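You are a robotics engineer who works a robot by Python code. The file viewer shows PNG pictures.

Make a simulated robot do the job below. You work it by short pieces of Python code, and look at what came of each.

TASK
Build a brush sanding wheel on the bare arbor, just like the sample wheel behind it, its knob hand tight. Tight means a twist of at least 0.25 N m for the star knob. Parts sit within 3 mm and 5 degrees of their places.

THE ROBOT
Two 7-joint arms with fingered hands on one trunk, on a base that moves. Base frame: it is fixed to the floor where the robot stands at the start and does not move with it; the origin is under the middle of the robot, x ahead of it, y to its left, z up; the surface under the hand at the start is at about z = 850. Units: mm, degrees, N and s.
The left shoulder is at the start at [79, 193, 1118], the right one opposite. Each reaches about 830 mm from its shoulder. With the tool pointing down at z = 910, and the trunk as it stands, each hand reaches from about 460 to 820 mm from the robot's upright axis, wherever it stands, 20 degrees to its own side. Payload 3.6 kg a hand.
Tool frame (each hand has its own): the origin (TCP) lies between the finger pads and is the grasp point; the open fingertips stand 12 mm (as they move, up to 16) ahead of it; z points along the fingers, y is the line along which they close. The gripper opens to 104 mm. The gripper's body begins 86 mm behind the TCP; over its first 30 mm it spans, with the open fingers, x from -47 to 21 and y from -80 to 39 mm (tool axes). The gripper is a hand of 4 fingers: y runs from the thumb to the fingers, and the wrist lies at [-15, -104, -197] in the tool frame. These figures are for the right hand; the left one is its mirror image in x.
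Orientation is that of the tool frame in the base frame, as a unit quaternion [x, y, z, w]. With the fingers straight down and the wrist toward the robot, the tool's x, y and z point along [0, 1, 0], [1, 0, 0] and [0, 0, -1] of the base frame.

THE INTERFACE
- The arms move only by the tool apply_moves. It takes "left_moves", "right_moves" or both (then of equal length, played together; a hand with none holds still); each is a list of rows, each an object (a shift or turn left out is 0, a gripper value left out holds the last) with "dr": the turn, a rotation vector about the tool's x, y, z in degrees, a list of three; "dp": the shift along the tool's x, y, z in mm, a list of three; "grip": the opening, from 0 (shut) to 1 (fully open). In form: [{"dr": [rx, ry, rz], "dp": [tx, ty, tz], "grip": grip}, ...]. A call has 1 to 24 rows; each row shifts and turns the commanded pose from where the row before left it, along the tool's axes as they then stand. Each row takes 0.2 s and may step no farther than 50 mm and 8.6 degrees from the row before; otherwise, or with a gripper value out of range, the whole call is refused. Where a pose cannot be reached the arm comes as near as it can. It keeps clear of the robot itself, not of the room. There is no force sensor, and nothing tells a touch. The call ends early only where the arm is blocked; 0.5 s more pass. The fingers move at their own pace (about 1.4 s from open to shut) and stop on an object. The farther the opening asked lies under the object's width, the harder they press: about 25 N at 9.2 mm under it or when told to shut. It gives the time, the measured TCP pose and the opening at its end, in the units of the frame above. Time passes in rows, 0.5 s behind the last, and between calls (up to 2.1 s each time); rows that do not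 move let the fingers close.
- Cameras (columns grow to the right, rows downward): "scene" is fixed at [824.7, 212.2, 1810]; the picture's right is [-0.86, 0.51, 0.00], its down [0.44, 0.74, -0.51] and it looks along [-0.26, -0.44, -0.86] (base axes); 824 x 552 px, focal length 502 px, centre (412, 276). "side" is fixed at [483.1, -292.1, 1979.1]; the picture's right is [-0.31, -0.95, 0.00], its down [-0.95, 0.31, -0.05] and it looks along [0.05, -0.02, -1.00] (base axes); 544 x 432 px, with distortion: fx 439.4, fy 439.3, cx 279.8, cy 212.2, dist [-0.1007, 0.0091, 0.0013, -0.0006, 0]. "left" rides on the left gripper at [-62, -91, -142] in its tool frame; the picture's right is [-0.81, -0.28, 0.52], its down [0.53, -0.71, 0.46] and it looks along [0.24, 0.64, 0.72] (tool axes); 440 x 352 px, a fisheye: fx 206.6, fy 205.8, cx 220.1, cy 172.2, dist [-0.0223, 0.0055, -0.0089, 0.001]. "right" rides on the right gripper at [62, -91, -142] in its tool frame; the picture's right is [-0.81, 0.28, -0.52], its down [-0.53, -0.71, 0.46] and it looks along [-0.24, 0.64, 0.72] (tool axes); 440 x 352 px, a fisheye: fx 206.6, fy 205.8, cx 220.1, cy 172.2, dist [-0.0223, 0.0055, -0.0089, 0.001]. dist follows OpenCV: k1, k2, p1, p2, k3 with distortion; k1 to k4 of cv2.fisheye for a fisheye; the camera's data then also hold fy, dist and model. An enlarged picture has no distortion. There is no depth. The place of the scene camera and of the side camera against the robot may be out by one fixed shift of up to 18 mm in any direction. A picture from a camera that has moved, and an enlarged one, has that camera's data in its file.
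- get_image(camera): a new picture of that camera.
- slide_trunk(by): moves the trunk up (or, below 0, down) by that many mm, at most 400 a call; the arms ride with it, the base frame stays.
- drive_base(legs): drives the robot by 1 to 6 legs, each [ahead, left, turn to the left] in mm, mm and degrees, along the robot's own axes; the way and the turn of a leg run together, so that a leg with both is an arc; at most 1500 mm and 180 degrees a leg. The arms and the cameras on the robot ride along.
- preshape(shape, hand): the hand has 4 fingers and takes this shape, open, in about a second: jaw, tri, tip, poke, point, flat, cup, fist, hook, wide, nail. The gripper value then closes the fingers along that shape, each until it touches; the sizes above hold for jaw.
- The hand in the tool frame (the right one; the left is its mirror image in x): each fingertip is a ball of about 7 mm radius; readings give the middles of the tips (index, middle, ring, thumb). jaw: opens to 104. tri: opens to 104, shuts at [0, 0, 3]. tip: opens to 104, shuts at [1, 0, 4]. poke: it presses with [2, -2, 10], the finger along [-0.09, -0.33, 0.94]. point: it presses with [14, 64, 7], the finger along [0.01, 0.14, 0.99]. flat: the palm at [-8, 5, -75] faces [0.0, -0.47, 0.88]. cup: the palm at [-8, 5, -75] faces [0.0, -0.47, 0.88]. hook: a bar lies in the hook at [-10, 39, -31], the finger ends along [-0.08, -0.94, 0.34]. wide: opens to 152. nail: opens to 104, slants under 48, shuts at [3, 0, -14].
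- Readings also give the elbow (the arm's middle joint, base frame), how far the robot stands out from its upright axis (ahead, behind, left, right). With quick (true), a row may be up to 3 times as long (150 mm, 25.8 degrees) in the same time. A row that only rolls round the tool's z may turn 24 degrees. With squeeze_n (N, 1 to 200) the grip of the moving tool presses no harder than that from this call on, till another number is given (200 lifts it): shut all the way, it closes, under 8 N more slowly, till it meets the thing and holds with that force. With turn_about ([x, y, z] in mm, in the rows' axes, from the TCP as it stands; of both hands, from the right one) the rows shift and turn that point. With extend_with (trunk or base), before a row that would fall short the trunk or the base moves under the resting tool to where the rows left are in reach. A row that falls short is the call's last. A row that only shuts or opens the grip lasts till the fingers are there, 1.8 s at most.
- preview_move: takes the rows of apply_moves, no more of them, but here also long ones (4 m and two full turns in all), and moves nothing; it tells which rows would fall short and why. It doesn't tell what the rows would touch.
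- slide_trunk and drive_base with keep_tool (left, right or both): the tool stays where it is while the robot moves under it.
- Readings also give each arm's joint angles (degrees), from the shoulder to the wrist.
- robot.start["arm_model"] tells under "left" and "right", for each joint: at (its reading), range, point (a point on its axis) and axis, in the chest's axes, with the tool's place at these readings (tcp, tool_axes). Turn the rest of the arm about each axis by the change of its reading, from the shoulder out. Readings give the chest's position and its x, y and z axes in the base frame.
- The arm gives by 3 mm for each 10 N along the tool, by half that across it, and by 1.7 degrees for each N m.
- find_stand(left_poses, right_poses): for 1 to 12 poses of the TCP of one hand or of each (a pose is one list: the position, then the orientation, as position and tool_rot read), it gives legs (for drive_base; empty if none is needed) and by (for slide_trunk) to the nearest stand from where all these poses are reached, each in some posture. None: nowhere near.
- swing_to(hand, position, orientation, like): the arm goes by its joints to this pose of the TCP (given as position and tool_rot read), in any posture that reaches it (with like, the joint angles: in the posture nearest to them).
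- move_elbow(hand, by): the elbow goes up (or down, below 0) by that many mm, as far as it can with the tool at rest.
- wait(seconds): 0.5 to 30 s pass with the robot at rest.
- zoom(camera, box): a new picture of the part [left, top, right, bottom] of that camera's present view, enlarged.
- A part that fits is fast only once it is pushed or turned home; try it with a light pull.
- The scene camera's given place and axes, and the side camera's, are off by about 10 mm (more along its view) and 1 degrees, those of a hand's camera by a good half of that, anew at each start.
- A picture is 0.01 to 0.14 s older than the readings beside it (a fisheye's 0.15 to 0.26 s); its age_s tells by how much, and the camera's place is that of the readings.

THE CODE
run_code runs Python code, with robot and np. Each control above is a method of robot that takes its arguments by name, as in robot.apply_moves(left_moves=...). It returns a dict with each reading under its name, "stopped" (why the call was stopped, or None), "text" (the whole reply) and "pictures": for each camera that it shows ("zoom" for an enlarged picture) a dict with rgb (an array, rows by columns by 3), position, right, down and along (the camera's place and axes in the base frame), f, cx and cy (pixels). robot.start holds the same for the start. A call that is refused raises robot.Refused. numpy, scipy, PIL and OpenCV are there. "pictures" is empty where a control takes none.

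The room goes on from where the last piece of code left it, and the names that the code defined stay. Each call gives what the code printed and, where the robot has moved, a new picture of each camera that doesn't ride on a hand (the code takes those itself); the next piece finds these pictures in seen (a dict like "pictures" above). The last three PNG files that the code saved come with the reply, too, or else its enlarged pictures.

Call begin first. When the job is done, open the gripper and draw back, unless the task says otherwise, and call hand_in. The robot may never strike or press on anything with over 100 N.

Request:
begin()

```text
The code runs in /workdir/runs/start0.
t: 0.0
left_position: [552.3, 40.6, 980.6]
left_tool_rot: [0.707, 0.707, 0.0, 0.0]
left_finger_gap: 103.8
left_shape: jaw
left_fingertips: [[-4.9, 57.5, 2.5], [11.1, 58.7, 4.0], [28.1, 59.8, -0.3], [0.4, -59.0, 2.2]]
left_joint angles: [92.2, 14.3, -41.2, 108.4, 28.6, -115.2, 49.1]
left_elbow: [357.8, 251.3, 988.1]
right_position: [370.8, -311.7, 1204.2]
right_tool_rot: [0.707, 0.707, -0.001, 0.001]
right_finger_gap: 103.5
right_shape: jaw
right_fingertips: [[6.3, 57.2, 2.8], [-10.2, 58.1, 4.3], [-28.6, 58.8, -0.7], [0.3, -58.5, 2.2]]
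right_joint angles: [143.3, 73.1, -49.3, 116.4, -82.1, 115.2, -136.5]
right_elbow: [177.2, -483.9, 1175.5]
trunk travel left (down, up): [-350.0, 186.0]
robot x, y, heading: [0.6, 0.6, 0.1]
stands out: [629.0, 273.0, 319.0, 557.0]
chest position: [61.5, -0.5, 1126.9]
chest axes: [[0.8515, 0.0, -0.5243], [0.0, 1.0, 0.0], [0.5243, 0.0, 0.8515]]
at 0 s; pictures: scene, side
```

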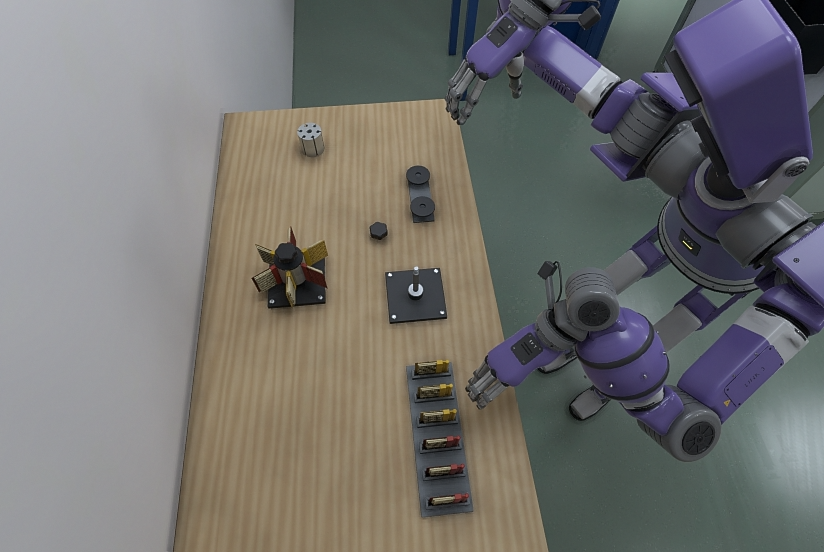

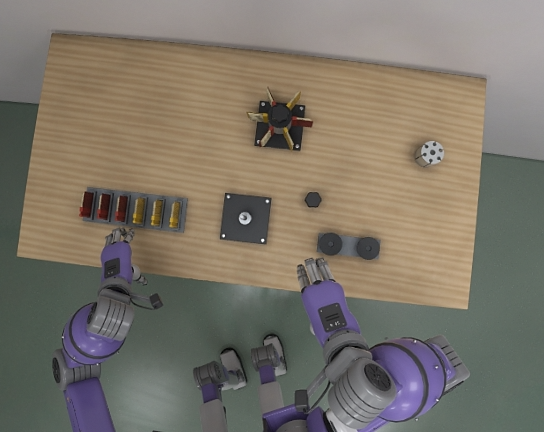

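```python
import pprint
from PIL import Image
print({k:v for k,v in robot.start.items() if k not in('pictures','text')})
for k,p in robot.start['pictures'].items(): print(k,{a:b for a,b in p.items() if a!='rgb'})
def sv(p,name): Image.fromarray(p['rgb']).save(name)
def zm(cam,box,name=None):
    r=robot.zoom(camera=cam,box=box); p=r['pictures']['zoom']
    if name: sv(p,name)
    return p
z1=zm('scene',[240,215,340,315],'a.png')
z2=zm('side',[240,82,320,162],'b.png')
z3=zm('scene',[395,350,485,440],'c.png')
print({a:b for a,b in z1.items() if a!='rgb'}, z1['rgb'].shape)
```

```text
{'stopped': None, 't': 0.0, 'left_position': [552.3, 40.6, 980.6], 'left_tool_rot': [0.707, 0.707, 0.0, 0.0], 'left_finger_gap': 103.8, 'left_shape': 'jaw', 'left_fingertips': [[-4.9, 57.5, 2.5], [11.1, 58.7, 4.0], [28.1, 59.8, -0.3], [0.4, -59.0, 2.2]], 'left_joint angles': [92.2, 14.3, -41.2, 108.4, 28.6, -115.2, 49.1], 'left_elbow': [357.8, 251.3, 988.1], 'right_position': [370.8, -311.7, 1204.2], 'right_tool_rot': [0.707, 0.707, -0.001, 0.001], 'right_finger_gap': 103.5, 'right_shape': 'jaw', 'right_fingertips': [[6.3, 57.2, 2.8], [-10.2, 58.1, 4.3], [-28.6, 58.8, -0.7], [0.3, -58.5, 2.2]], 'right_joint angles': [143.3, 73.1, -49.3, 116.4, -82.1, 115.2, -136.5], 'right_elbow': [177.2, -483.9, 1175.5], 'trunk travel left (down, up)': [-350.0, 186.0], 'robot x, y, heading': [0.6, 0.6, 0.1], 'stands out': [629.0, 273.0, 319.0, 557.0], 'chest position': [61.5, -0.5, 1126.9], 'chest axes': [[0.8515, 0.0, -0.5243], [0.0, 1.0, 0.0], [0.5243, 0.0, 0.8515]], 'arm_model': {'left': {'at': [92.16, 14.25, -41.21, 108.44, 28.57, -115.16, 49.06], 'range': [[-66.0, 170.0], [-23.0, 147.0], [-147.0, 147.0], [2.0, 144.0], [-164.0, 164.0], [-115.0, 115.0], [-172.0, 172.0]], 'point': [[20.0, 124.6, 0.0], [20.0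, 192.6, 0.0], [110.7, 215.6, 3.4], [326.1, 250.8, 33.5], [337.6, 188.7, 106.7], [302.4, 54.8, 245.2], [353.6, 54.8, 225.2]], 'axis': [[0.0, -1.0, 0.0], [-0.0377, 0.0, 0.9993], [-0.9685, -0.2462, -0.0366], [0.2099, -0.7291, -0.6514], [0.1796, 0.6837, -0.7073], [-0.2753, -0.6554, -0.7033], [-0.9312, -0.0001, 0.3646]], 'slides': [False, False, False, False, False, False, False], 'tcp': [494.7, 39.8, 132.0], 'tool_axes': [[-0.0001, 1.0, -0.0001], [0.8515, 0.0002, 0.5243], [0.5243, 0.0, -0.8515]]}, 'right': {'at': [143.26, 73.08, -49.3, 116.39, -82.08, 115.16, -136.52], 'range': [[-66.0, 170.0], [-23.0, 147.0], [-147.0, 147.0], [2.0, 144.0], [-164.0, 164.0], [-115.0, 115.0], [-172.0, 172.0]], 'point': [[20.0, -124.6, 0.0], [20.0, -192.6, 0.0], [36.3, -282.2, 21.8], [71.7, -484.7, 101.1], [60.7, -449.4, 190.4], [30.0, -327.4, 340.5], [81.2, -327.4, 320.5]], 'axis': [[0.0, -1.0, 0.0], [0.8013, 0.0, -0.5982], [0.1741, -0.9567, 0.2332], [-0.9807, -0.1898, -0.0463], [-0.1568, 0.623, 0.7664], [-0.2506, 0.7255, -0.641], [0.9313, -0.0001, -0.3642]], 'slides': [False, False, False, False, False, False, False], 'tcp': [222.4, -312.4, 227.4], 'tool_axes': [[0.0, 1.0, -0.0002], [0.8513, 0.0001, 0.5246], [0.5246, -0.0002, -0.8513]]}}}
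scene {'position': array([ 824.7,  212.2, 1810. ]), 'right': array([-0.8595,  0.5112,  0.    ]), 'down': array([ 0.4406,  0.7409, -0.5069]), 'along': array([-0.2591, -0.4357, -0.862 ]), 'f': 502.2, 'cx': 412.0, 'cy': 276.0, 'age_s': 0.132}
right {'position': array([ 278.1, -249.5, 1346.9]), 'right': array([ 0.2746, -0.8099,  0.5185]), 'down': array([-0.7134, -0.5331, -0.4549]), 'along': array([ 0.6447, -0.2449, -0.7241]), 'f': 206.6, 'cx': 220.1, 'cy': 172.2, 'fy': 205.8, 'dist': array([-0.0223,  0.0055, -0.0089,  0.001 ]), 'model': 'fisheye', 'age_s': 0.247}
left {'position': array([ 462. ,  -21.9, 1122.2]), 'right': array([-0.2738, -0.8109, -0.5172]), 'down': array([-0.7143,  0.5315, -0.4552]), 'along': array([ 0.6441,  0.2448, -0.7247]), 'f': 206.6, 'cx': 220.1, 'cy': 172.2, 'fy': 205.8, 'dist': array([-0.0223,  0.0055, -0.0089,  0.001 ]), 'model': 'fisheye', 'age_s': 0.249}
side {'position': array([ 483.1, -292.1, 1979.1]), 'right': array([-0.3104, -0.9506,  0.    ]), 'down': array([-0.9493,  0.3099, -0.0534]), 'along': array([ 0.0508, -0.0166, -0.9986]), 'f': 439.4, 'cx': 279.8, 'cy': 212.2, 'fy': 439.3, 'dist': array([-0.1007,  0.0091,  0.0013, -0.0006,  0.    ]), 'model': 'radial', 'age_s': 0.116}
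{'position': array([ 824.7,  212.2, 1810. ]), 'right': array([-0.8595,  0.5112,  0.    ]), 'down': array([ 0.4406,  0.7409, -0.5069]), 'along': array([-0.2591, -0.4357, -0.862 ]), 'f': 2772.0, 'cx': 1085.4, 'cy': 336.7, 'age_s': 0.132} (552, 824, 3)
at 0 s; pictures: a.png, b.png, c.png
```

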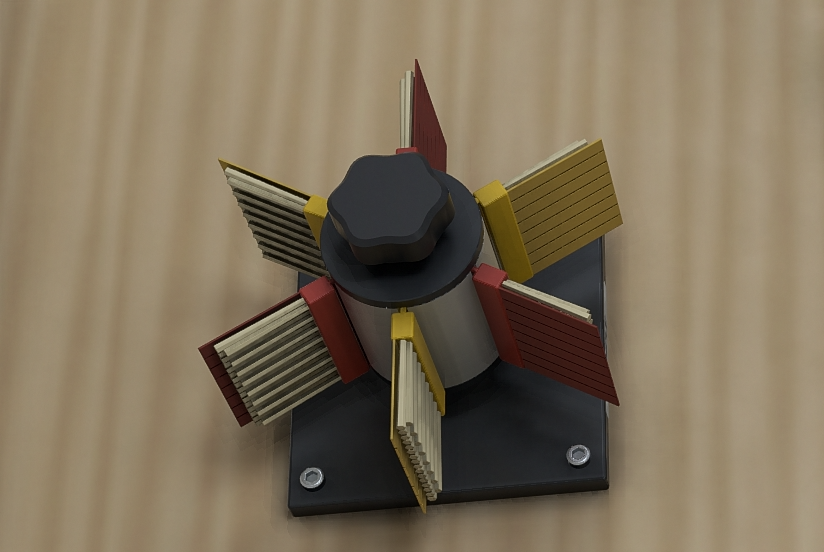

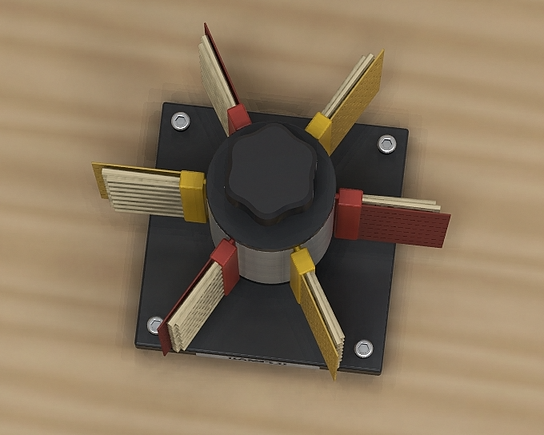

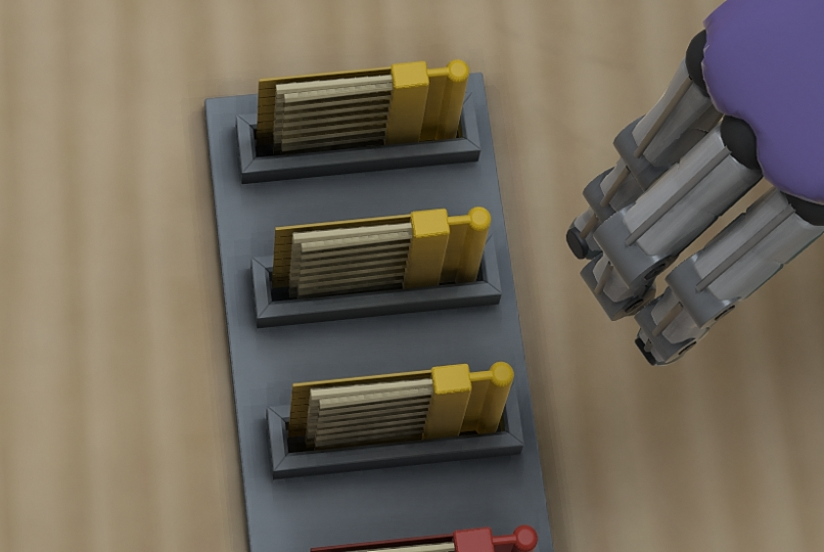

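```python
z1=zm('scene',[275,110,345,170],'a.png')
z2=zm('scene',[355,155,455,255],'b.png')
z3=zm('scene',[375,255,455,330],'c.png')
```

```text
at 0 s; pictures: a.png, b.png, c.png
```

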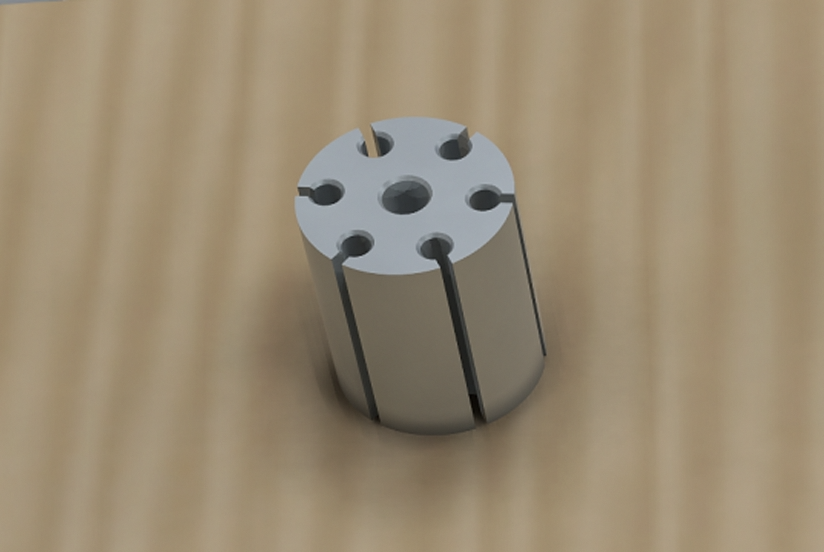

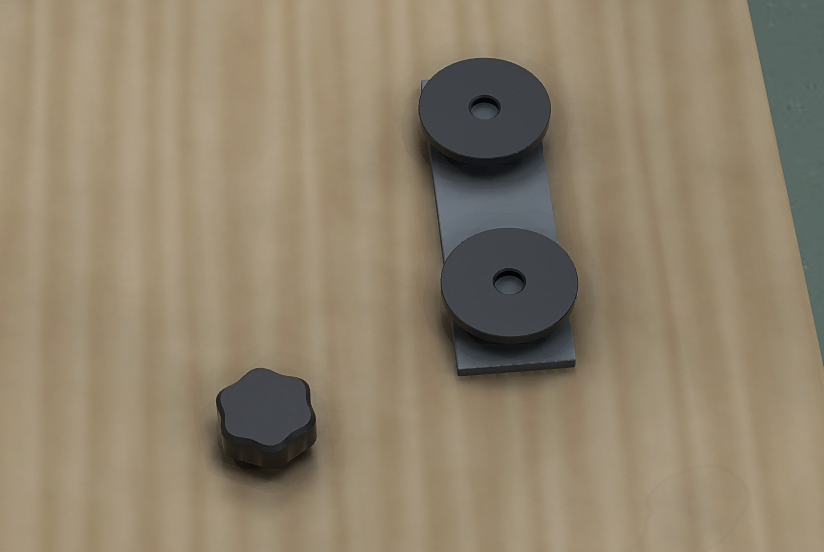

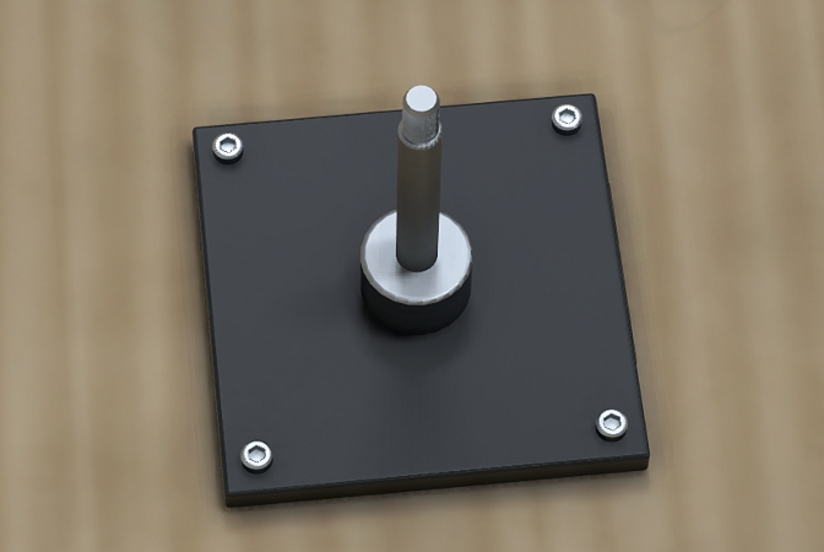

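```python
z1=zm('side',[400,130,460,178],'a.png')
z2=zm('side',[295,185,390,265],'b.png')
z3=zm('side',[70,170,200,250],'c.png')
```

```text
at 0 s; pictures: a.png, b.png, c.png
```

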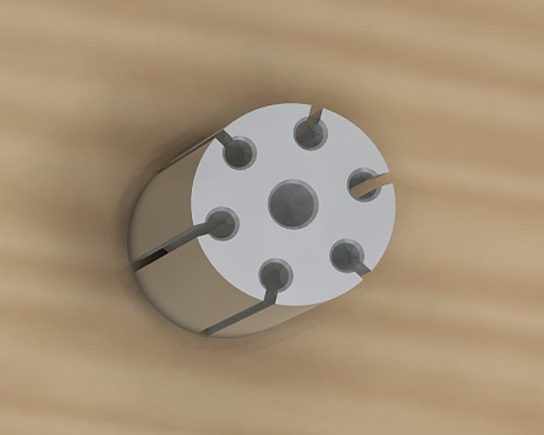

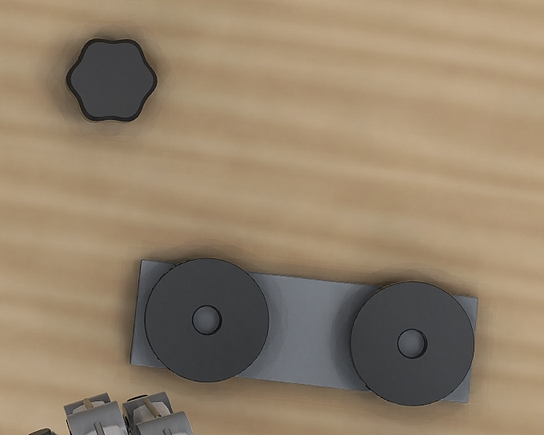

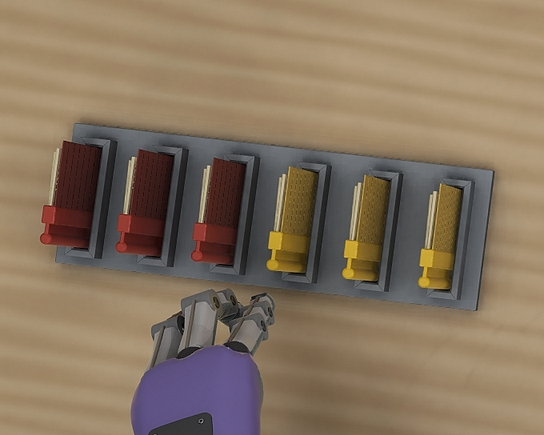

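```python
import cv2, time
from scipy.spatial.transform import Rotation as Rot
from scipy.optimize import least_squares
np.set_printoptions(precision=2,suppress=True,linewidth=160)
def gi(cam,name=None,sc=1):
    r=robot.get_image(camera=cam); p=r['pictures'][cam]
    if name:
        im=Image.fromarray(p['rgb']); 
        if sc!=1: im=im.resize((im.width*sc,im.height*sc),Image.LANCZOS)
        im.save(name)
    return p
r=robot.get_image(camera='left'); print(r['text']); print(r.keys())
pl=gi('left','a.png',2); pr=gi('right','b.png',2)
z3=zm('side',[255,130,305,165],'c.png')
```

```text
taken
dict_keys(['stopped', 'text', 'taken', 'pictures'])
at 0 s; pictures: a.png, b.png, c.png
```

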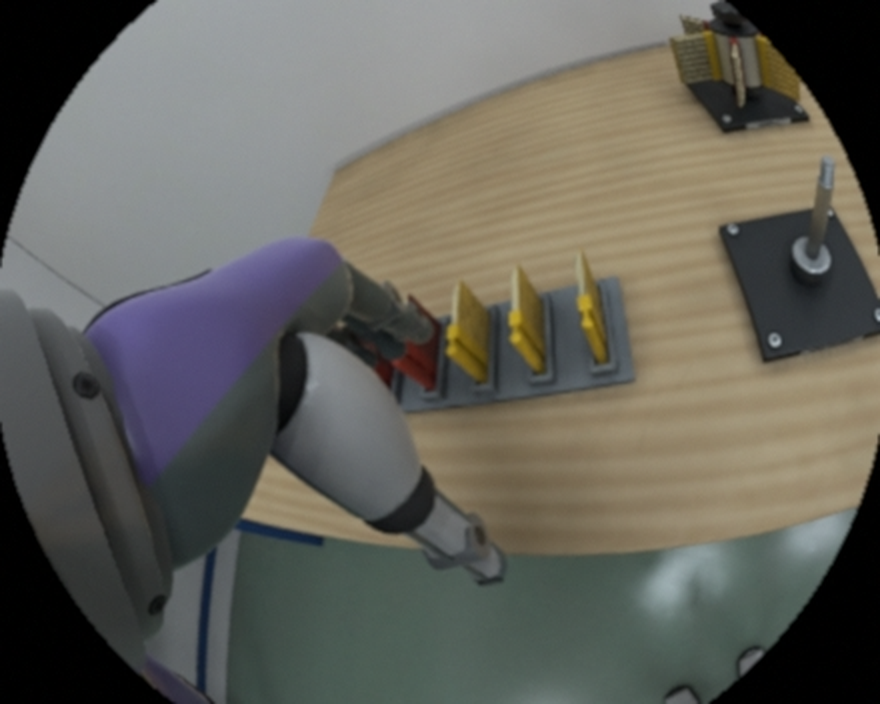

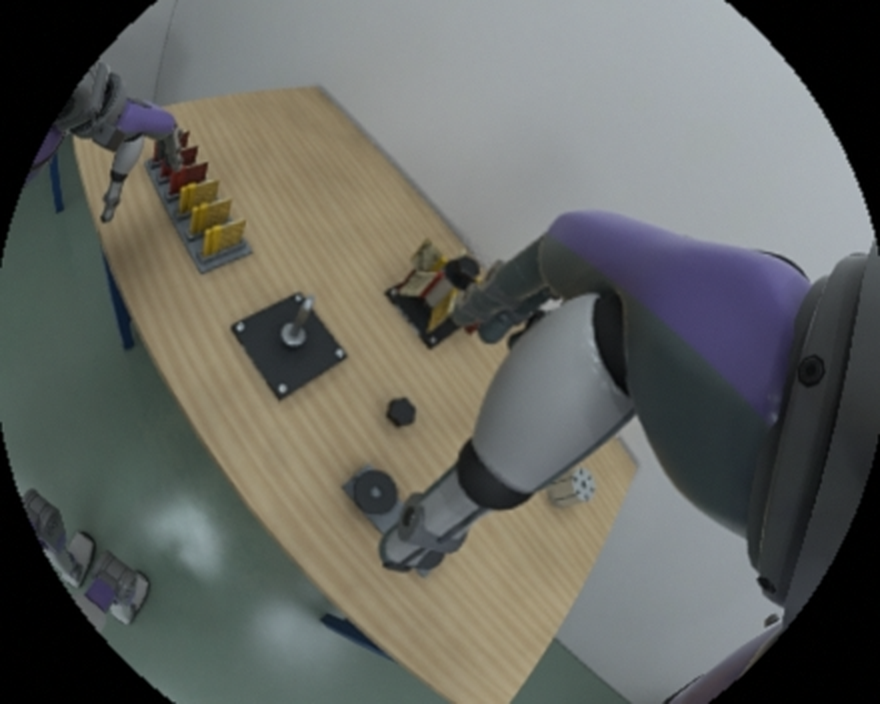

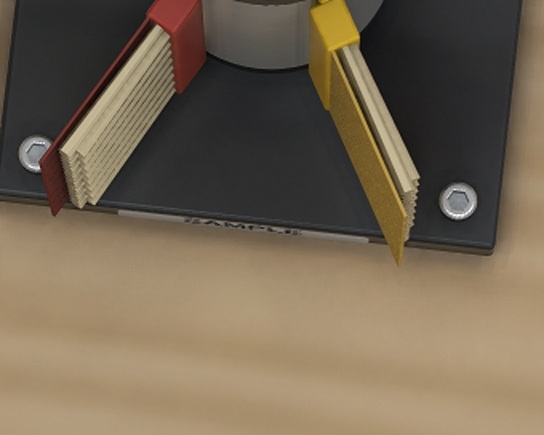

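```python
z1=zm('left',[325,0,410,68],'a.png')
z2=zm('left',[350,70,440,185],'b.png')
z3=zm('left',[215,120,320,204],'c.png')
print({a:b for a,b in z1.items() if a!='rgb'}, z1['rgb'].shape)
```

```text
{'position': array([ 462. ,  -21.9, 1122.2]), 'right': array([-0.27, -0.81, -0.52]), 'down': array([-0.71,  0.53, -0.46]), 'along': array([ 0.64,  0.24, -0.72]), 'f': 289.7, 'cx': -181.5, 'cy': 621.1, 'age_s': 0.249} (440, 440, 3)
at 0 s; pictures: a.png, b.png, c.png
```

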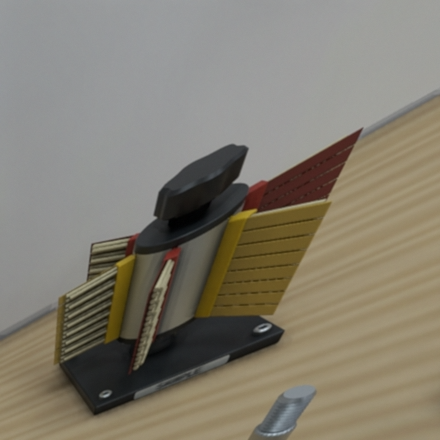

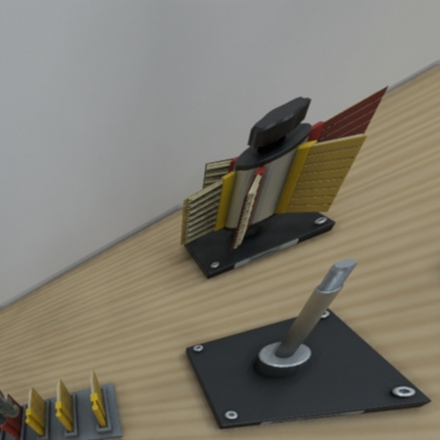

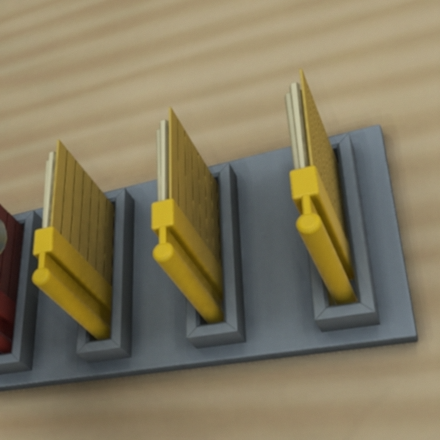

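```python
def camR(p):
    M=np.array([p['right'],p['down'],p['along']],float).T
    U,_,Vt=np.linalg.svd(M); return U@Vt
CAL={c:np.zeros(6) for c in ('scene','side','left','right')}
def pose(p,cal=None):
    c=(cal or CAL)[p['cam']]; R=camR(p)
    return np.array(p['position'],float)+R@c[:3], R@Rot.from_rotvec(np.radians(c[3:])).as_matrix()
def proj(p,X,cal=None):
    o,R=pose(p,cal); q=(np.atleast_2d(X)-o)@R
    x=q[:,0]/q[:,2]; y=q[:,1]/q[:,2]; m=p.get('model')
    if m=='fisheye':
        r=np.hypot(q[:,0],q[:,1]); th=np.arctan2(r,q[:,2]); k=p['dist']
        td=th*(1+k[0]*th**2+k[1]*th**4+k[2]*th**6+k[3]*th**8); x=q[:,0]/r*td; y=q[:,1]/r*td
    elif m=='radial':
        k1,k2,p1,p2,k3=p['dist']; r2=x*x+y*y; s=1+k1*r2+k2*r2**2+k3*r2**3
        x,y=x*s+2*p1*x*y+p2*(r2+2*x*x), y*s+p1*(r2+2*y*y)+2*p2*x*y
    return np.stack([p['f']*x+p['cx'],p.get('fy',p['f'])*y+p['cy']],1)
def ray(p,u,v,cal=None):
    o,R=pose(p,cal); x=(u-p['cx'])/p['f']; y=(v-p['cy'])/p.get('fy',p['f']); m=p.get('model')
    if m=='fisheye':
        x,y=cv2.fisheye.undistortPoints(np.array([[[x,y]]],float),np.eye(3),np.array(p['dist'],float))[0,0]
    elif m=='radial':
        x,y=cv2.undistortPoints(np.array([[[x,y]]],float),np.eye(3),np.array(p['dist'],float))[0,0]
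    d=R@np.array([x,y,1.]); return o,d/np.linalg.norm(d)
def onz(p,u,v,z):
    o,d=ray(p,u,v); return o+d*(z-o[2])/d[2]
def tri(obs):
    A=np.zeros((3,3)); b=np.zeros(3); rs=[ray(*o) for o in obs]
    for o,d in rs:
        P=np.eye(3)-np.outer(d,d); A+=P; b+=P@o
    X=np.linalg.solve(A,b); return X,[round(float(np.linalg.norm(np.cross(X-o,d))),2) for o,d in rs]
def zm(cam,box,name=None):
    r=robot.zoom(camera=cam,box=[float(b) for b in box]); p=r['pictures']['zoom']; p['cam']=cam
    if name: sv(p,name)
    return p
def gi(cam,name=None,sc=1):
    r=robot.get_image(camera=cam); p=r['pictures'][cam]; p['cam']=cam
    if name:
        im=Image.fromarray(p['rgb']); 
        if sc!=1: im=im.resize((im.width*sc,im.height*sc),Image.LANCZOS)
        im.save(name)
    return p
S0={k:dict(v,cam=k) for k,v in robot.start['pictures'].items()}
sc_arb=zm('scene',[375,255,455,330]); sc_sam=zm('scene',[240,215,340,315]); sc_hub=zm('scene',[275,110,345,170]); sc_w=zm('scene',[355,155,455,255]); sc_y=zm('scene',[395,350,485,440])
sd_sam=zm('side',[240,82,320,162]); sd_hub=zm('side',[400,130,460,178]); sd_w=zm('side',[295,185,390,265])
sd_arb=zm('side',[205,186,285,250],'a.png'); sd_y=zm('side',[122,182,200,244],'b.png'); sd_r=zm('side',[68,175,146,237],'c.png')
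print('hub',tri([(sc_hub,405,194),(sd_hub,293,204)]))
print('w1',tri([(sc_w,509,281),(sd_w,206.5,320)]))
print('w2',tri([(sc_w,485,107),(sd_w,412,343.5)]))
print('knob',tri([(sc_w,265,406),(sd_w,111.5,79.5)]))
print('sample knob',tri([(sc_sam,389,195),(sd_sam,272,167)]))
print('sample bolt',tri([(sc_sam,578,454),(sd_sam,156,325)]),tri([(sc_sam,311,478),(sd_sam,180,121)]))
print(S0['left']['position'],repr(S0['left']['right'].tolist()), sd_r['right'].tolist())
```

```text
hub (array([ 563.16, -712.81,  929.55]), [3.56, 3.56])
w1 (array([ 425.25, -407.64,  880.22]), [1.74, 1.74])
w2 (array([ 385.57, -493.7 ,  883.43]), [1.46, 1.46])
knob (array([ 545.44, -401.21,  882.61]), [2.74, 2.74])
sample knob (array([ 756.87, -382.7 ,  980.74]), [3.25, 3.25])
sample bolt (array([ 732.66, -316.71,  867.22]), [4.0, 4.0]) (array([ 824.16, -358.5 ,  867.78]), [4.98, 4.98])
[ 462.   -21.9 1122.2] [-0.2738, -0.8109, -0.5172] [-0.3104, -0.9506, 0.0]
at 0 s; pictures: a.png, b.png, c.png
```

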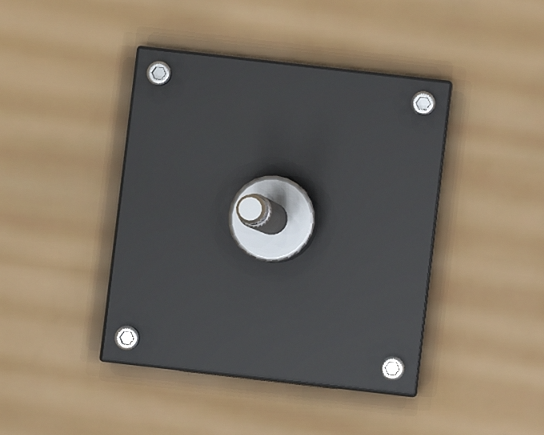

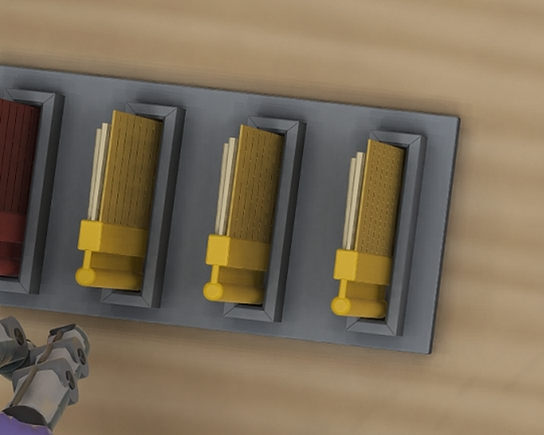

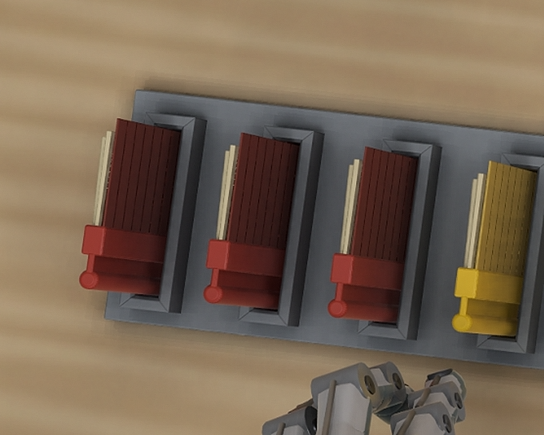

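```python
print('arbor tip',tri([(sc_arb,421,98),(sd_arb,249.5,208.5)]))
for a,b in [((228,146),(423.5,103)),((566,118),(393,368)),((612,423),(127,338)),((256,455),(159,73))]: print(tri([(sc_arb,*a),(sd_arb,*b)]))
print('collar',tri([(sc_arb,416,256),(sd_arb,272,218)]))
for a,b in [((458,70),(341.5,306)),((479,217),(213,291)),((501,374),(86,277))]: print('bead',tri([(sc_y,*a),(sd_y,*b)]))
for a,b in [((259,80),(368,139)),((276,228),(240,125)),((294,383),(113,110))]: print('flap',tri([(sc_y,*a),(sd_y,*b)]))
AM=robot.start['arm_model']
ST=dict(robot.start)
def fkc(h,q):
    m=AM[h]; R=np.eye(3); t=np.zeros(3); pts=[]; axs=[]
    for i in range(7):
        a=np.array(m['axis'][i]); a=a/np.linalg.norm(a); p=np.array(m['point'][i])
        pts.append(R@p+t); axs.append(R@a)
        Ri=Rot.from_rotvec(a*np.radians(q[i]-m['at'][i])).as_matrix()
        t=R@(p-Ri@p)+t; R=R@Ri
    return R@np.array(m['tcp'])+t, R@np.array(m['tool_axes']).T, np.array(pts), np.array(axs)
def fk(h,q,cp=None,ca=None):
    cp=np.array(ST['chest position'] if cp is None else cp); C=np.array(ST['chest axes'] if ca is None else ca).T
    p,R,pts,axs=fkc(h,q); return C@p+cp, C@R, pts@C.T+cp, axs@C.T
for h in('left','right'): print(fk(h,ST[h+'_joint angles']))
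```

```text
arbor tip (array([ 553.76, -223.14,  967.79]), [2.05, 2.05])
(array([ 578.61, -290.46,  866.14]), [2.6, 2.6])
(array([ 487.26, -248.64,  864.54]), [1.9, 1.9])
(array([ 528.91, -157.28,  861.56]), [1.96, 1.96])
(array([ 620.77, -199.49,  862.53]), [2.85, 2.85])
collar (array([ 554.  , -223.95,  879.52]), [2.23, 2.23])
bead (array([590.3 , -46.65, 908.87]), [1.98, 1.98])
bead (array([609.86,  -4.36, 907.95]), [2.06, 2.06])
bead (array([629.32,  38.22, 904.91]), [2.25, 2.25])
flap (array([644.72, -74.23, 911.07]), [2.54, 2.54])
flap (array([664.02, -31.89, 909.78]), [2.63, 2.63])
flap (array([683.43,  10.26, 908.45]), [2.48, 2.48])
(array([552.12,  39.86, 980.03]), array([[-0.,  1., -0.],
       [ 1.,  0.,  0.],
       [ 0., -0., -1.]]), array([[  78.53,  124.1 , 1116.41],
       [  78.53,  192.1 , 1116.41],
       [ 157.56,  215.18, 1071.82],
       [ 356.79,  250.57,  984.67],
       [ 405.03,  188.51, 1040.96],
       [ 447.81,   54.61, 1177.31],
       [ 480.9 ,   54.69, 1133.41]]), array([[ 0.  , -1.  ,  0.  ],
       [ 0.49,  0.  ,  0.87],
       [-0.84, -0.25,  0.48],
       [-0.16, -0.73, -0.67],
       [-0.22,  0.68, -0.7 ],
       [-0.6 , -0.66, -0.45],
       [-0.6 , -0.  ,  0.8 ]]))
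(array([ 369.94, -313.12, 1204.06]), array([[ 0.,  1.,  0.],
       [ 1., -0., -0.],
       [-0.,  0., -1.]]), array([[  78.53, -125.1 , 1116.41],
       [  78.53, -193.1 , 1116.41],
       [ 103.8 , -282.71, 1126.44],
       [ 175.42, -485.24, 1175.42],
       [ 212.83, -449.95, 1257.26],
       [ 265.31, -327.96, 1401.2 ],
       [ 298.44, -328.  , 1357.34]]), array([[ 0.  , -1.  ,  0.  ],
       [ 0.37,  0.  , -0.93],
       [ 0.27, -0.96,  0.11],
       [-0.86, -0.19,  0.47],
       [ 0.27,  0.62,  0.73],
       [-0.55,  0.73, -0.42],
       [ 0.6 , -0.  , -0.8 ]]))
at 0 s; pictures: none, as the robot has not moved
```

```python
def upd(r,pr=True):
    global ST
    ST.update({k:v for k,v in r.items() if k not in('pictures',)})
    if pr: print(r['text'])
    return r
for b in (60,60,60):
    r=upd(robot.slide_trunk(by=b),False)
    print(r['stopped'],r['chest position'],r['chest axes'],r['left_position'],r['right_position'],r['trunk travel left (down, up)'])
print(r['text'])
```

```text
None [51.2, 0.4, 1186.2] [[0.8876, 0.0, -0.4607], [0.0, 1.0, 0.0001], [0.4607, -0.0001, 0.8876]] [552.5, 39.6, 1040.9] [371.3, -313.1, 1265.3] [-410.0, 126.0]
None [29.4, -0.5, 1250.1] [[0.9374, 0.0, -0.3484], [0.0, 1.0, 0.0001], [0.3484, -0.0001, 0.9374]] [551.8, 39.6, 1099.1] [371.2, -313.5, 1324.5] [-470.0, 66.0]
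None [-10.1, 0.0, 1310.6] [[0.989, 0.0001, -0.1482], [-0.0001, 1.0, 0.0001], [0.1482, -0.0001, 0.989]] [553.5, 39.7, 1158.9] [371.7, -311.6, 1381.9] [-530.0, 6.0]
t: 3.9
left_position: [553.5, 39.7, 1158.9]
left_tool_rot: [0.708, 0.706, 0.0, -0.002]
left_finger_gap: 103.8
left_shape: jaw
left_fingertips: [[-4.9, 57.5, 2.5], [11.1, 58.7, 4.0], [28.1, 59.8, -0.3], [0.4, -59.0, 2.2]]
left_joint angles: [64.3, -0.4, -25.4, 90.7, 7.9, -107.9, 26.5]
left_elbow: [285.2, 180.0, 1154.2]
right_position: [371.7, -311.6, 1381.9]
right_tool_rot: [0.707, 0.708, -0.003, -0.001]
right_finger_gap: 103.6
right_shape: jaw
right_fingertips: [[6.3, 57.2, 2.8], [-10.2, 58.1, 4.3], [-28.6, 58.8, -0.7], [0.3, -58.5, 2.2]]
right_joint angles: [106.4, 64.0, -41.3, 108.1, -95.4, 114.9, -142.5]
right_elbow: [158.1, -462.8, 1352.9]
trunk travel left (down, up): [-530.0, 6.0]
robot x, y, heading: [0.6, 0.6, 0.1]
stands out: [629.0, 260.0, 260.0, 541.0]
chest position: [-10.1, 0.0, 1310.6]
chest axes: [[0.989, 0.0001, -0.1482], [-0.0001, 1.0, 0.0001], [0.1482, -0.0001, 0.989]]
at 4 s; pictures: scene, side
```

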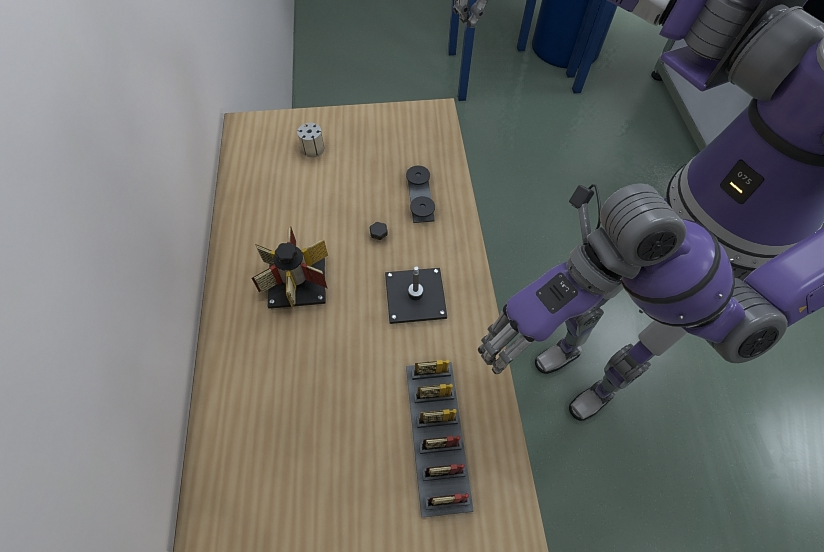

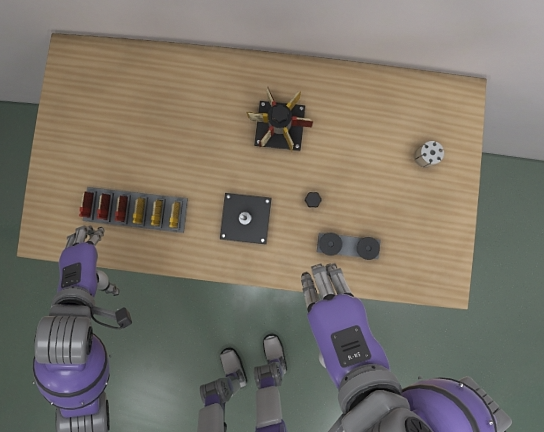

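```python
TH=-24.5
U=np.array([np.cos(np.radians(TH)),np.sin(np.radians(TH)),0]); V=np.array([-U[1],U[0],0]); Z=np.array([0,0,1.])
ARB=np.array([554.,-223.5,0])
def Rdown(psi):
    c,s=np.cos(np.radians(psi)),np.sin(np.radians(psi))
    return np.array([[-s,c,0],[c,s,0],[0,0,-1.]]).T
def ik(h,P,R,cp,C,q0=None,n=8,seed=0):
    rg=np.array(AM[h]['range']); mid=rg.mean(1); half=(rg[:,1]-rg[:,0])/2
    Pc=C.T@(P-cp); Rc=C.T@R; best=None; rs=np.random.RandomState(seed)
    for k in range(n):
        q=np.array(q0,float) if (q0 is not None and k==0) else mid+half*rs.uniform(-.7,.7,7)
        for it in range(60):
            p,Rr,pts,axs=fkc(h,q)
            e=np.r_[(Pc-p)/300,Rot.from_matrix(Rc@Rr.T).as_rotvec()]
            J=np.r_[np.cross(axs,p-pts).T/300,axs.T]
            Jp=J.T@np.linalg.inv(J@J.T+1e-3*np.eye(6))
            g=-((q-mid)/half)**5*0.25*(it<50)
            dq=Jp@e; dq+= (np.eye(7)-np.linalg.pinv(J)@J)@g
            dq*=min(1,0.4/np.abs(dq).max()); q=np.clip(q+np.degrees(dq),rg[:,0],rg[:,1])
        if np.linalg.norm(e)<5e-3:
            mg=np.min(np.minimum(q-rg[:,0],rg[:,1]-q))
            if best is None or mg>best[0]: best=(mg,q.copy(),C@pts[3]+cp)
    return best
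CH={0:([61.5,0,1126.9],31.6),60:([51.2,0,1186.2],27.4),120:([29.4,0,1250.1],20.4),180:([-10.1,0,1310.6],8.5)}
def chest(x,y,hd,tr):
    Rz=Rot.from_euler('z',hd,degrees=True).as_matrix()
    return np.array([x,y,0])+Rz@np.array(CH[tr][0]), Rz@Rot.from_euler('y',CH[tr][1],degrees=True).as_matrix()
t0=time.time()
for tr in (60,120):
  for du in (480,560):
    b=ARB-du*U; cp,C=chest(b[0],b[1],TH,tr); out=[]
    for dpsi in range(-150,121,30):
        s=ik('left',ARB+Z*1000,Rdown(TH+dpsi),cp,C,q0=[60,40,-40,90,0,-60,30],n=2)
        out.append((dpsi,None if s is None else int(s[0])))
    print(tr,du,out)
print(time.time()-t0)
```

```text
60 480 [(-150, 14), (-120, 28), (-90, 40), (-60, 31), (-30, 24), (0, 24), (30, None), (60, None), (90, None), (120, None)]
60 560 [(-150, None), (-120, 20), (-90, 36), (-60, 44), (-30, 39), (0, 27), (30, 0), (60, None), (90, None), (120, None)]
120 480 [(-150, 16), (-120, 30), (-90, 43), (-60, 37), (-30, 29), (0, 23), (30, 0), (60, None), (90, None), (120, None)]
120 560 [(-150, None), (-120, 21), (-90, 39), (-60, 48), (-30, 42), (0, 27), (30, 4), (60, None), (90, None), (120, None)]
4.547222852706909
at 4 s; pictures: none, as the robot has not moved
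```

```python
REF={}
for nm,cam,box in [('sc_arb','scene',[375,255,455,330]),('sc_sam','scene',[240,215,340,315]),('sc_hub','scene',[275,110,345,170]),('sc_w','scene',[355,155,455,255]),('sc_y','scene',[395,350,485,440]),('sc_r','scene',[400,428,490,520]),
    ('sd_sam','side',[240,82,320,162]),('sd_hub','side',[400,130,460,178]),('sd_w','side',[295,185,390,265]),('sd_arb','side',[205,186,285,250]),('sd_y','side',[122,182,200,244]),('sd_r','side',[68,175,146,237])]:
    REF[nm]=zm(cam,box)
REF['scene']=gi('scene'); REF['side']=gi('side')
r=upd(robot.drive_base(legs=[[107,-20,0],[0,0,-24.5]]))
```

```text
t: 6.5
left_position: [629.9, -210.5, 1160.8]
left_tool_rot: [0.84, 0.542, 0.0, 0.0]
left_finger_gap: 103.8
left_shape: jaw
left_fingertips: [[-4.9, 57.5, 2.5], [11.1, 58.7, 4.0], [28.1, 59.8, -0.3], [0.4, -59.0, 2.2]]
left_joint angles: [64.5, -0.4, -25.2, 90.9, 8.1, -108.0, 26.5]
left_elbow: [440.3, 26.6, 1154.5]
right_position: [320.6, -456.4, 1385.4]
right_tool_rot: [0.839, 0.544, 0.0, -0.001]
right_finger_gap: 103.6
right_shape: jaw
right_fingertips: [[6.3, 57.2, 2.8], [-10.2, 58.1, 4.3], [-28.6, 58.8, -0.7], [0.3, -58.5, 2.2]]
right_joint angles: [106.7, 64.0, -41.2, 108.2, -95.3, 115.0, -142.5]
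right_elbow: [63.7, -507.6, 1350.6]
trunk travel left (down, up): [-530.0, 6.0]
robot x, y, heading: [112.2, -19.0, -24.2]
stands out: [629.0, 260.0, 260.0, 540.0]
chest position: [99.8, -15.9, 1310.5]
chest axes: [[0.9024, -0.4048, -0.1478], [0.4093, 0.9124, -0.0002], [0.1349, -0.0603, 0.989]]
at 7 s; pictures: scene, side, 042_zoom.png, 043_zoom.png, 044_zoom.png
```

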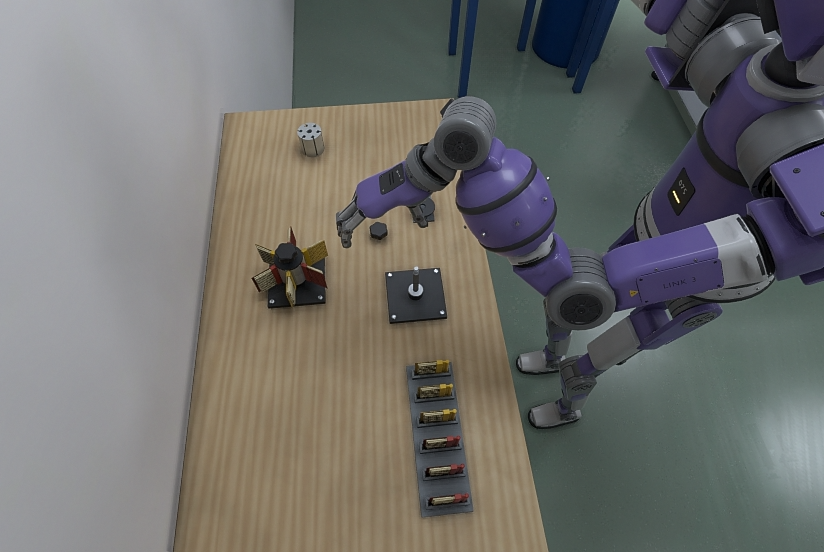

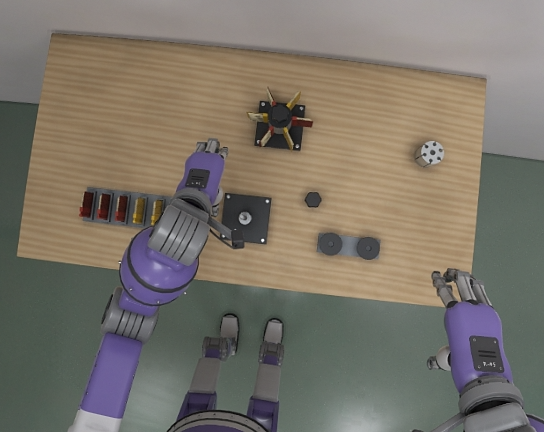

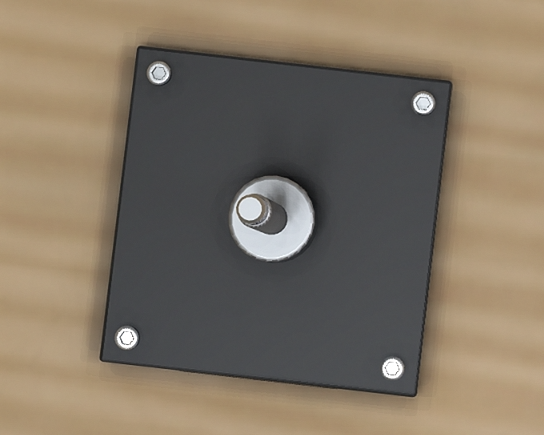

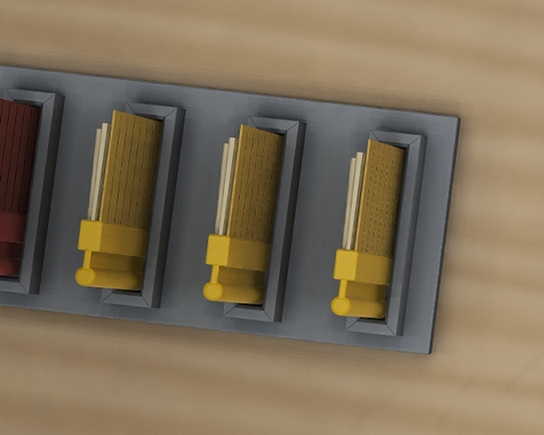

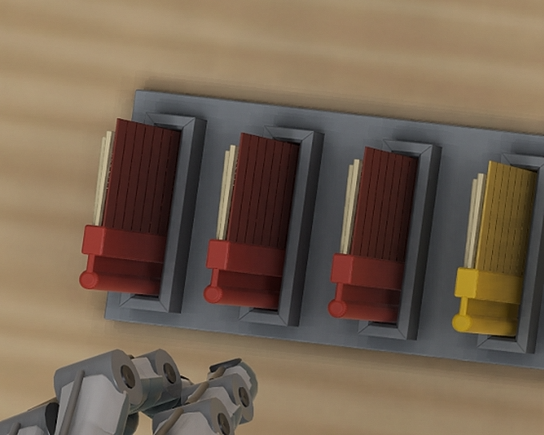

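```python
CMD={}
def meas(h): return np.array(ST[h+'_position'],float), Rot.from_quat(ST[h+'_tool_rot']).as_matrix()
def T(u,v,z): return ARB+u*U+v*V+z*Z
def toT(X): d=np.asarray(X)-ARB; return np.stack([d@U,d@V,d@Z],-1)
def err(h):
    P,R=meas(h); return P-CMD[h][0], np.degrees(Rot.from_matrix(R@CMD[h][1].T).as_rotvec())
def rep(h):
    e=err(h); print(h,'T',toT(meas(h)[0]),'err',e[0],e[1],'gap',ST[h+'_finger_gap'],'q',ST[h+'_joint angles'],'stopped',ST['stopped'])
def myik(h,P,R,n=6):
    return ik(h,P,R,np.array(ST['chest position']),np.array(ST['chest axes']).T,q0=ST[h+'_joint angles'],n=n)
def swing(h,P,R,like=None):
    kw={} if like is None else {'like':[float(x) for x in like]}
    r=upd(robot.swing_to(hand=h,position=[float(x) for x in P],orientation=Rot.from_matrix(R).as_quat().tolist(),**kw),False)
    CMD[h]=(np.array(P,float),R.copy()); rep(h); return r
def mkrows(P0,R0,P1,R1,step=30,rstep=6,n=None):
    rv=Rot.from_matrix(R0.T@R1).as_rotvec()
    if n is None: n=max(1,int(np.ceil(max(np.linalg.norm(P1-P0)/step,np.degrees(np.linalg.norm(rv))/rstep)-1e-9)))
    rows=[]; R=R0
    for i in range(n):
        rows.append({'dp':(R.T@(P1-P0)/n).tolist(),'dr':(np.degrees(rv)/n).tolist()}); R=R@Rot.from_rotvec(rv/n).as_matrix()
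    return rows
def play(h,rows,quiet=False,**kw):
    for i in range(0,len(rows),24):
        ch=rows[i:i+24]
        r=upd(robot.apply_moves(**{h+'_moves':ch},**kw),False)
        P,R=CMD[h]
        for w in ch:
            P=P+R@np.array(w.get('dp',[0,0,0])); R=R@Rot.from_rotvec(np.radians(w.get('dr',[0,0,0]))).as_matrix()
        CMD[h]=(P,R)
        if r['stopped']:
            print('STOPPED',r['text']); raise RuntimeError('stopped')
    if not quiet: rep(h)
    return r
def go(h,P=None,R=None,step=30,rstep=6,grip=None,quiet=False,**kw):
    P0,R0=CMD[h]; P=P0 if P is None else np.array(P,float); R=R0 if R is None else R
    rows=mkrows(P0,R0,P,R,step,rstep)
    if grip is not None: rows[0]['grip']=grip
    return play(h,rows,quiet,**kw)
def grip(h,g,wait=0,**kw):
    r=play(h,[{'grip':g}]+[{}]*wait,True,**kw); print(h,'gap',ST[h+'_finger_gap'],'tips',ST[h+'_fingertips']); return r
r=upd(robot.slide_trunk(by=-80),False); print(r['chest position'],r['left_position'],r['right_position'])
for h,P,R in [('left',T(-20,250,1080),Rdown(TH-75)),('right',T(-20,-250,1080),Rdown(TH+60))]:
    s=myik(h,P,R,10); print(h,s)
```

```text
[144.1, -36.8, 1228.4] [629.6, -211.3, 1081.3] [318.9, -458.0, 1306.5]
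left (np.float64(37.30276085494958), array([108.64,  67.78, -73.9 ,  98.62, -63.98,  75.39, 134.7 ]), array([ 485.31,  326.09, 1217.34]))
right (np.float64(36.3637227296514), array([ 83.69,  67.25, -42.3 , 106.3 , 100.37, -78.64, -24.79]), array([  86.93, -529.4 , 1170.93]))
at 8 s; pictures: scene, side
```

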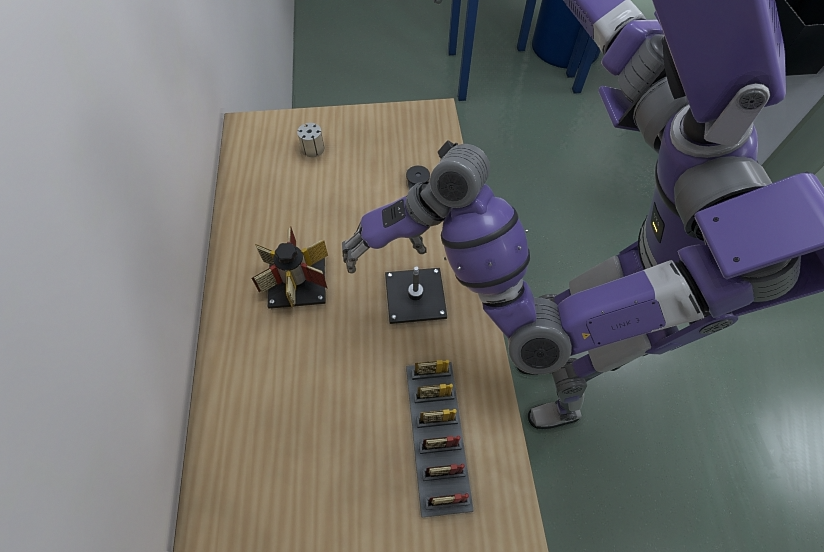

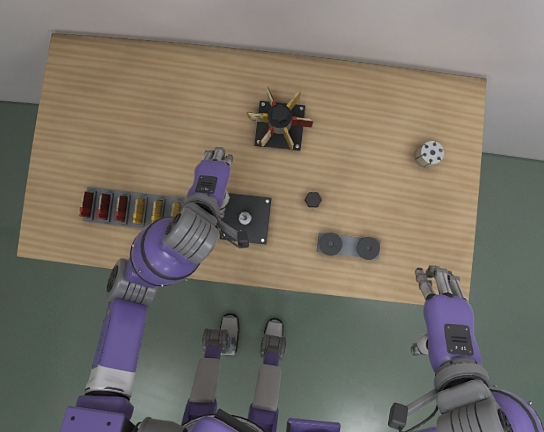

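```python
swing('left',T(-20,250,1100),Rdown(TH-75),like=[95,62,-60,100,105,-78,-35])
swing('right',T(-20,-250,1150),Rdown(TH+60),like=[90,67,-45,106,100,-80,-25])
print(ST['text'])
pl=gi('left','a.png',2); pr=gi('right','b.png',2)
```

```text
left T [ -19.42  250.72 1099.5 ] err [ 0.83  0.42 -0.5 ] [0.   0.   0.21] gap 103.8 q [95.0, 63.9, -52.0, 98.1, 109.9, -84.7, -40.7] stopped None
right T [ -19.61 -250.92 1149.3 ] err [-0.03 -1.   -0.7 ] [ 0.    0.   -0.17] gap 103.7 q [94.5, 64.0, -41.8, 102.4, 103.0, -88.1, -20.9] stopped None
t: 16.0
left_position: [640.4, 12.7, 1099.1]
left_tool_rot: [0.996, -0.085, 0.0, 0.0]
left_finger_gap: 103.8
left_shape: jaw
left_fingertips: [[-4.9, 57.5, 2.5], [11.1, 58.7, 4.0], [28.1, 59.8, -0.3], [0.4, -59.0, 2.2]]
left_joint angles: [94.9, 63.7, -52.0, 97.9, 109.9, -84.9, -41.0]
left_elbow: [494.1, 313.1, 1190.2]
right_position: [432.1, -443.7, 1149.3]
right_tool_rot: [0.459, 0.888, 0.0, 0.0]
right_finger_gap: 103.7
right_shape: jaw
right_fingertips: [[6.3, 57.2, 2.8], [-10.2, 58.1, 4.3], [-28.7, 59.8, -0.4], [0.3, -58.5, 2.2]]
right_joint angles: [94.5, 64.0, -41.8, 102.4, 103.0, -88.1, -20.9]
right_elbow: [109.9, -530.7, 1195.4]
trunk travel left (down, up): [-450.0, 86.0]
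robot x, y, heading: [112.2, -19.1, -24.2]
stands out: [534.0, 260.0, 535.0, 539.0]
chest position: [144.7, -35.7, 1230.1]
chest axes: [[0.8393, -0.3771, -0.3916], [0.4098, 0.9122, 0.0], [0.3572, -0.1604, 0.9201]]
at 16 s; pictures: scene, side, a.png, b.png
```

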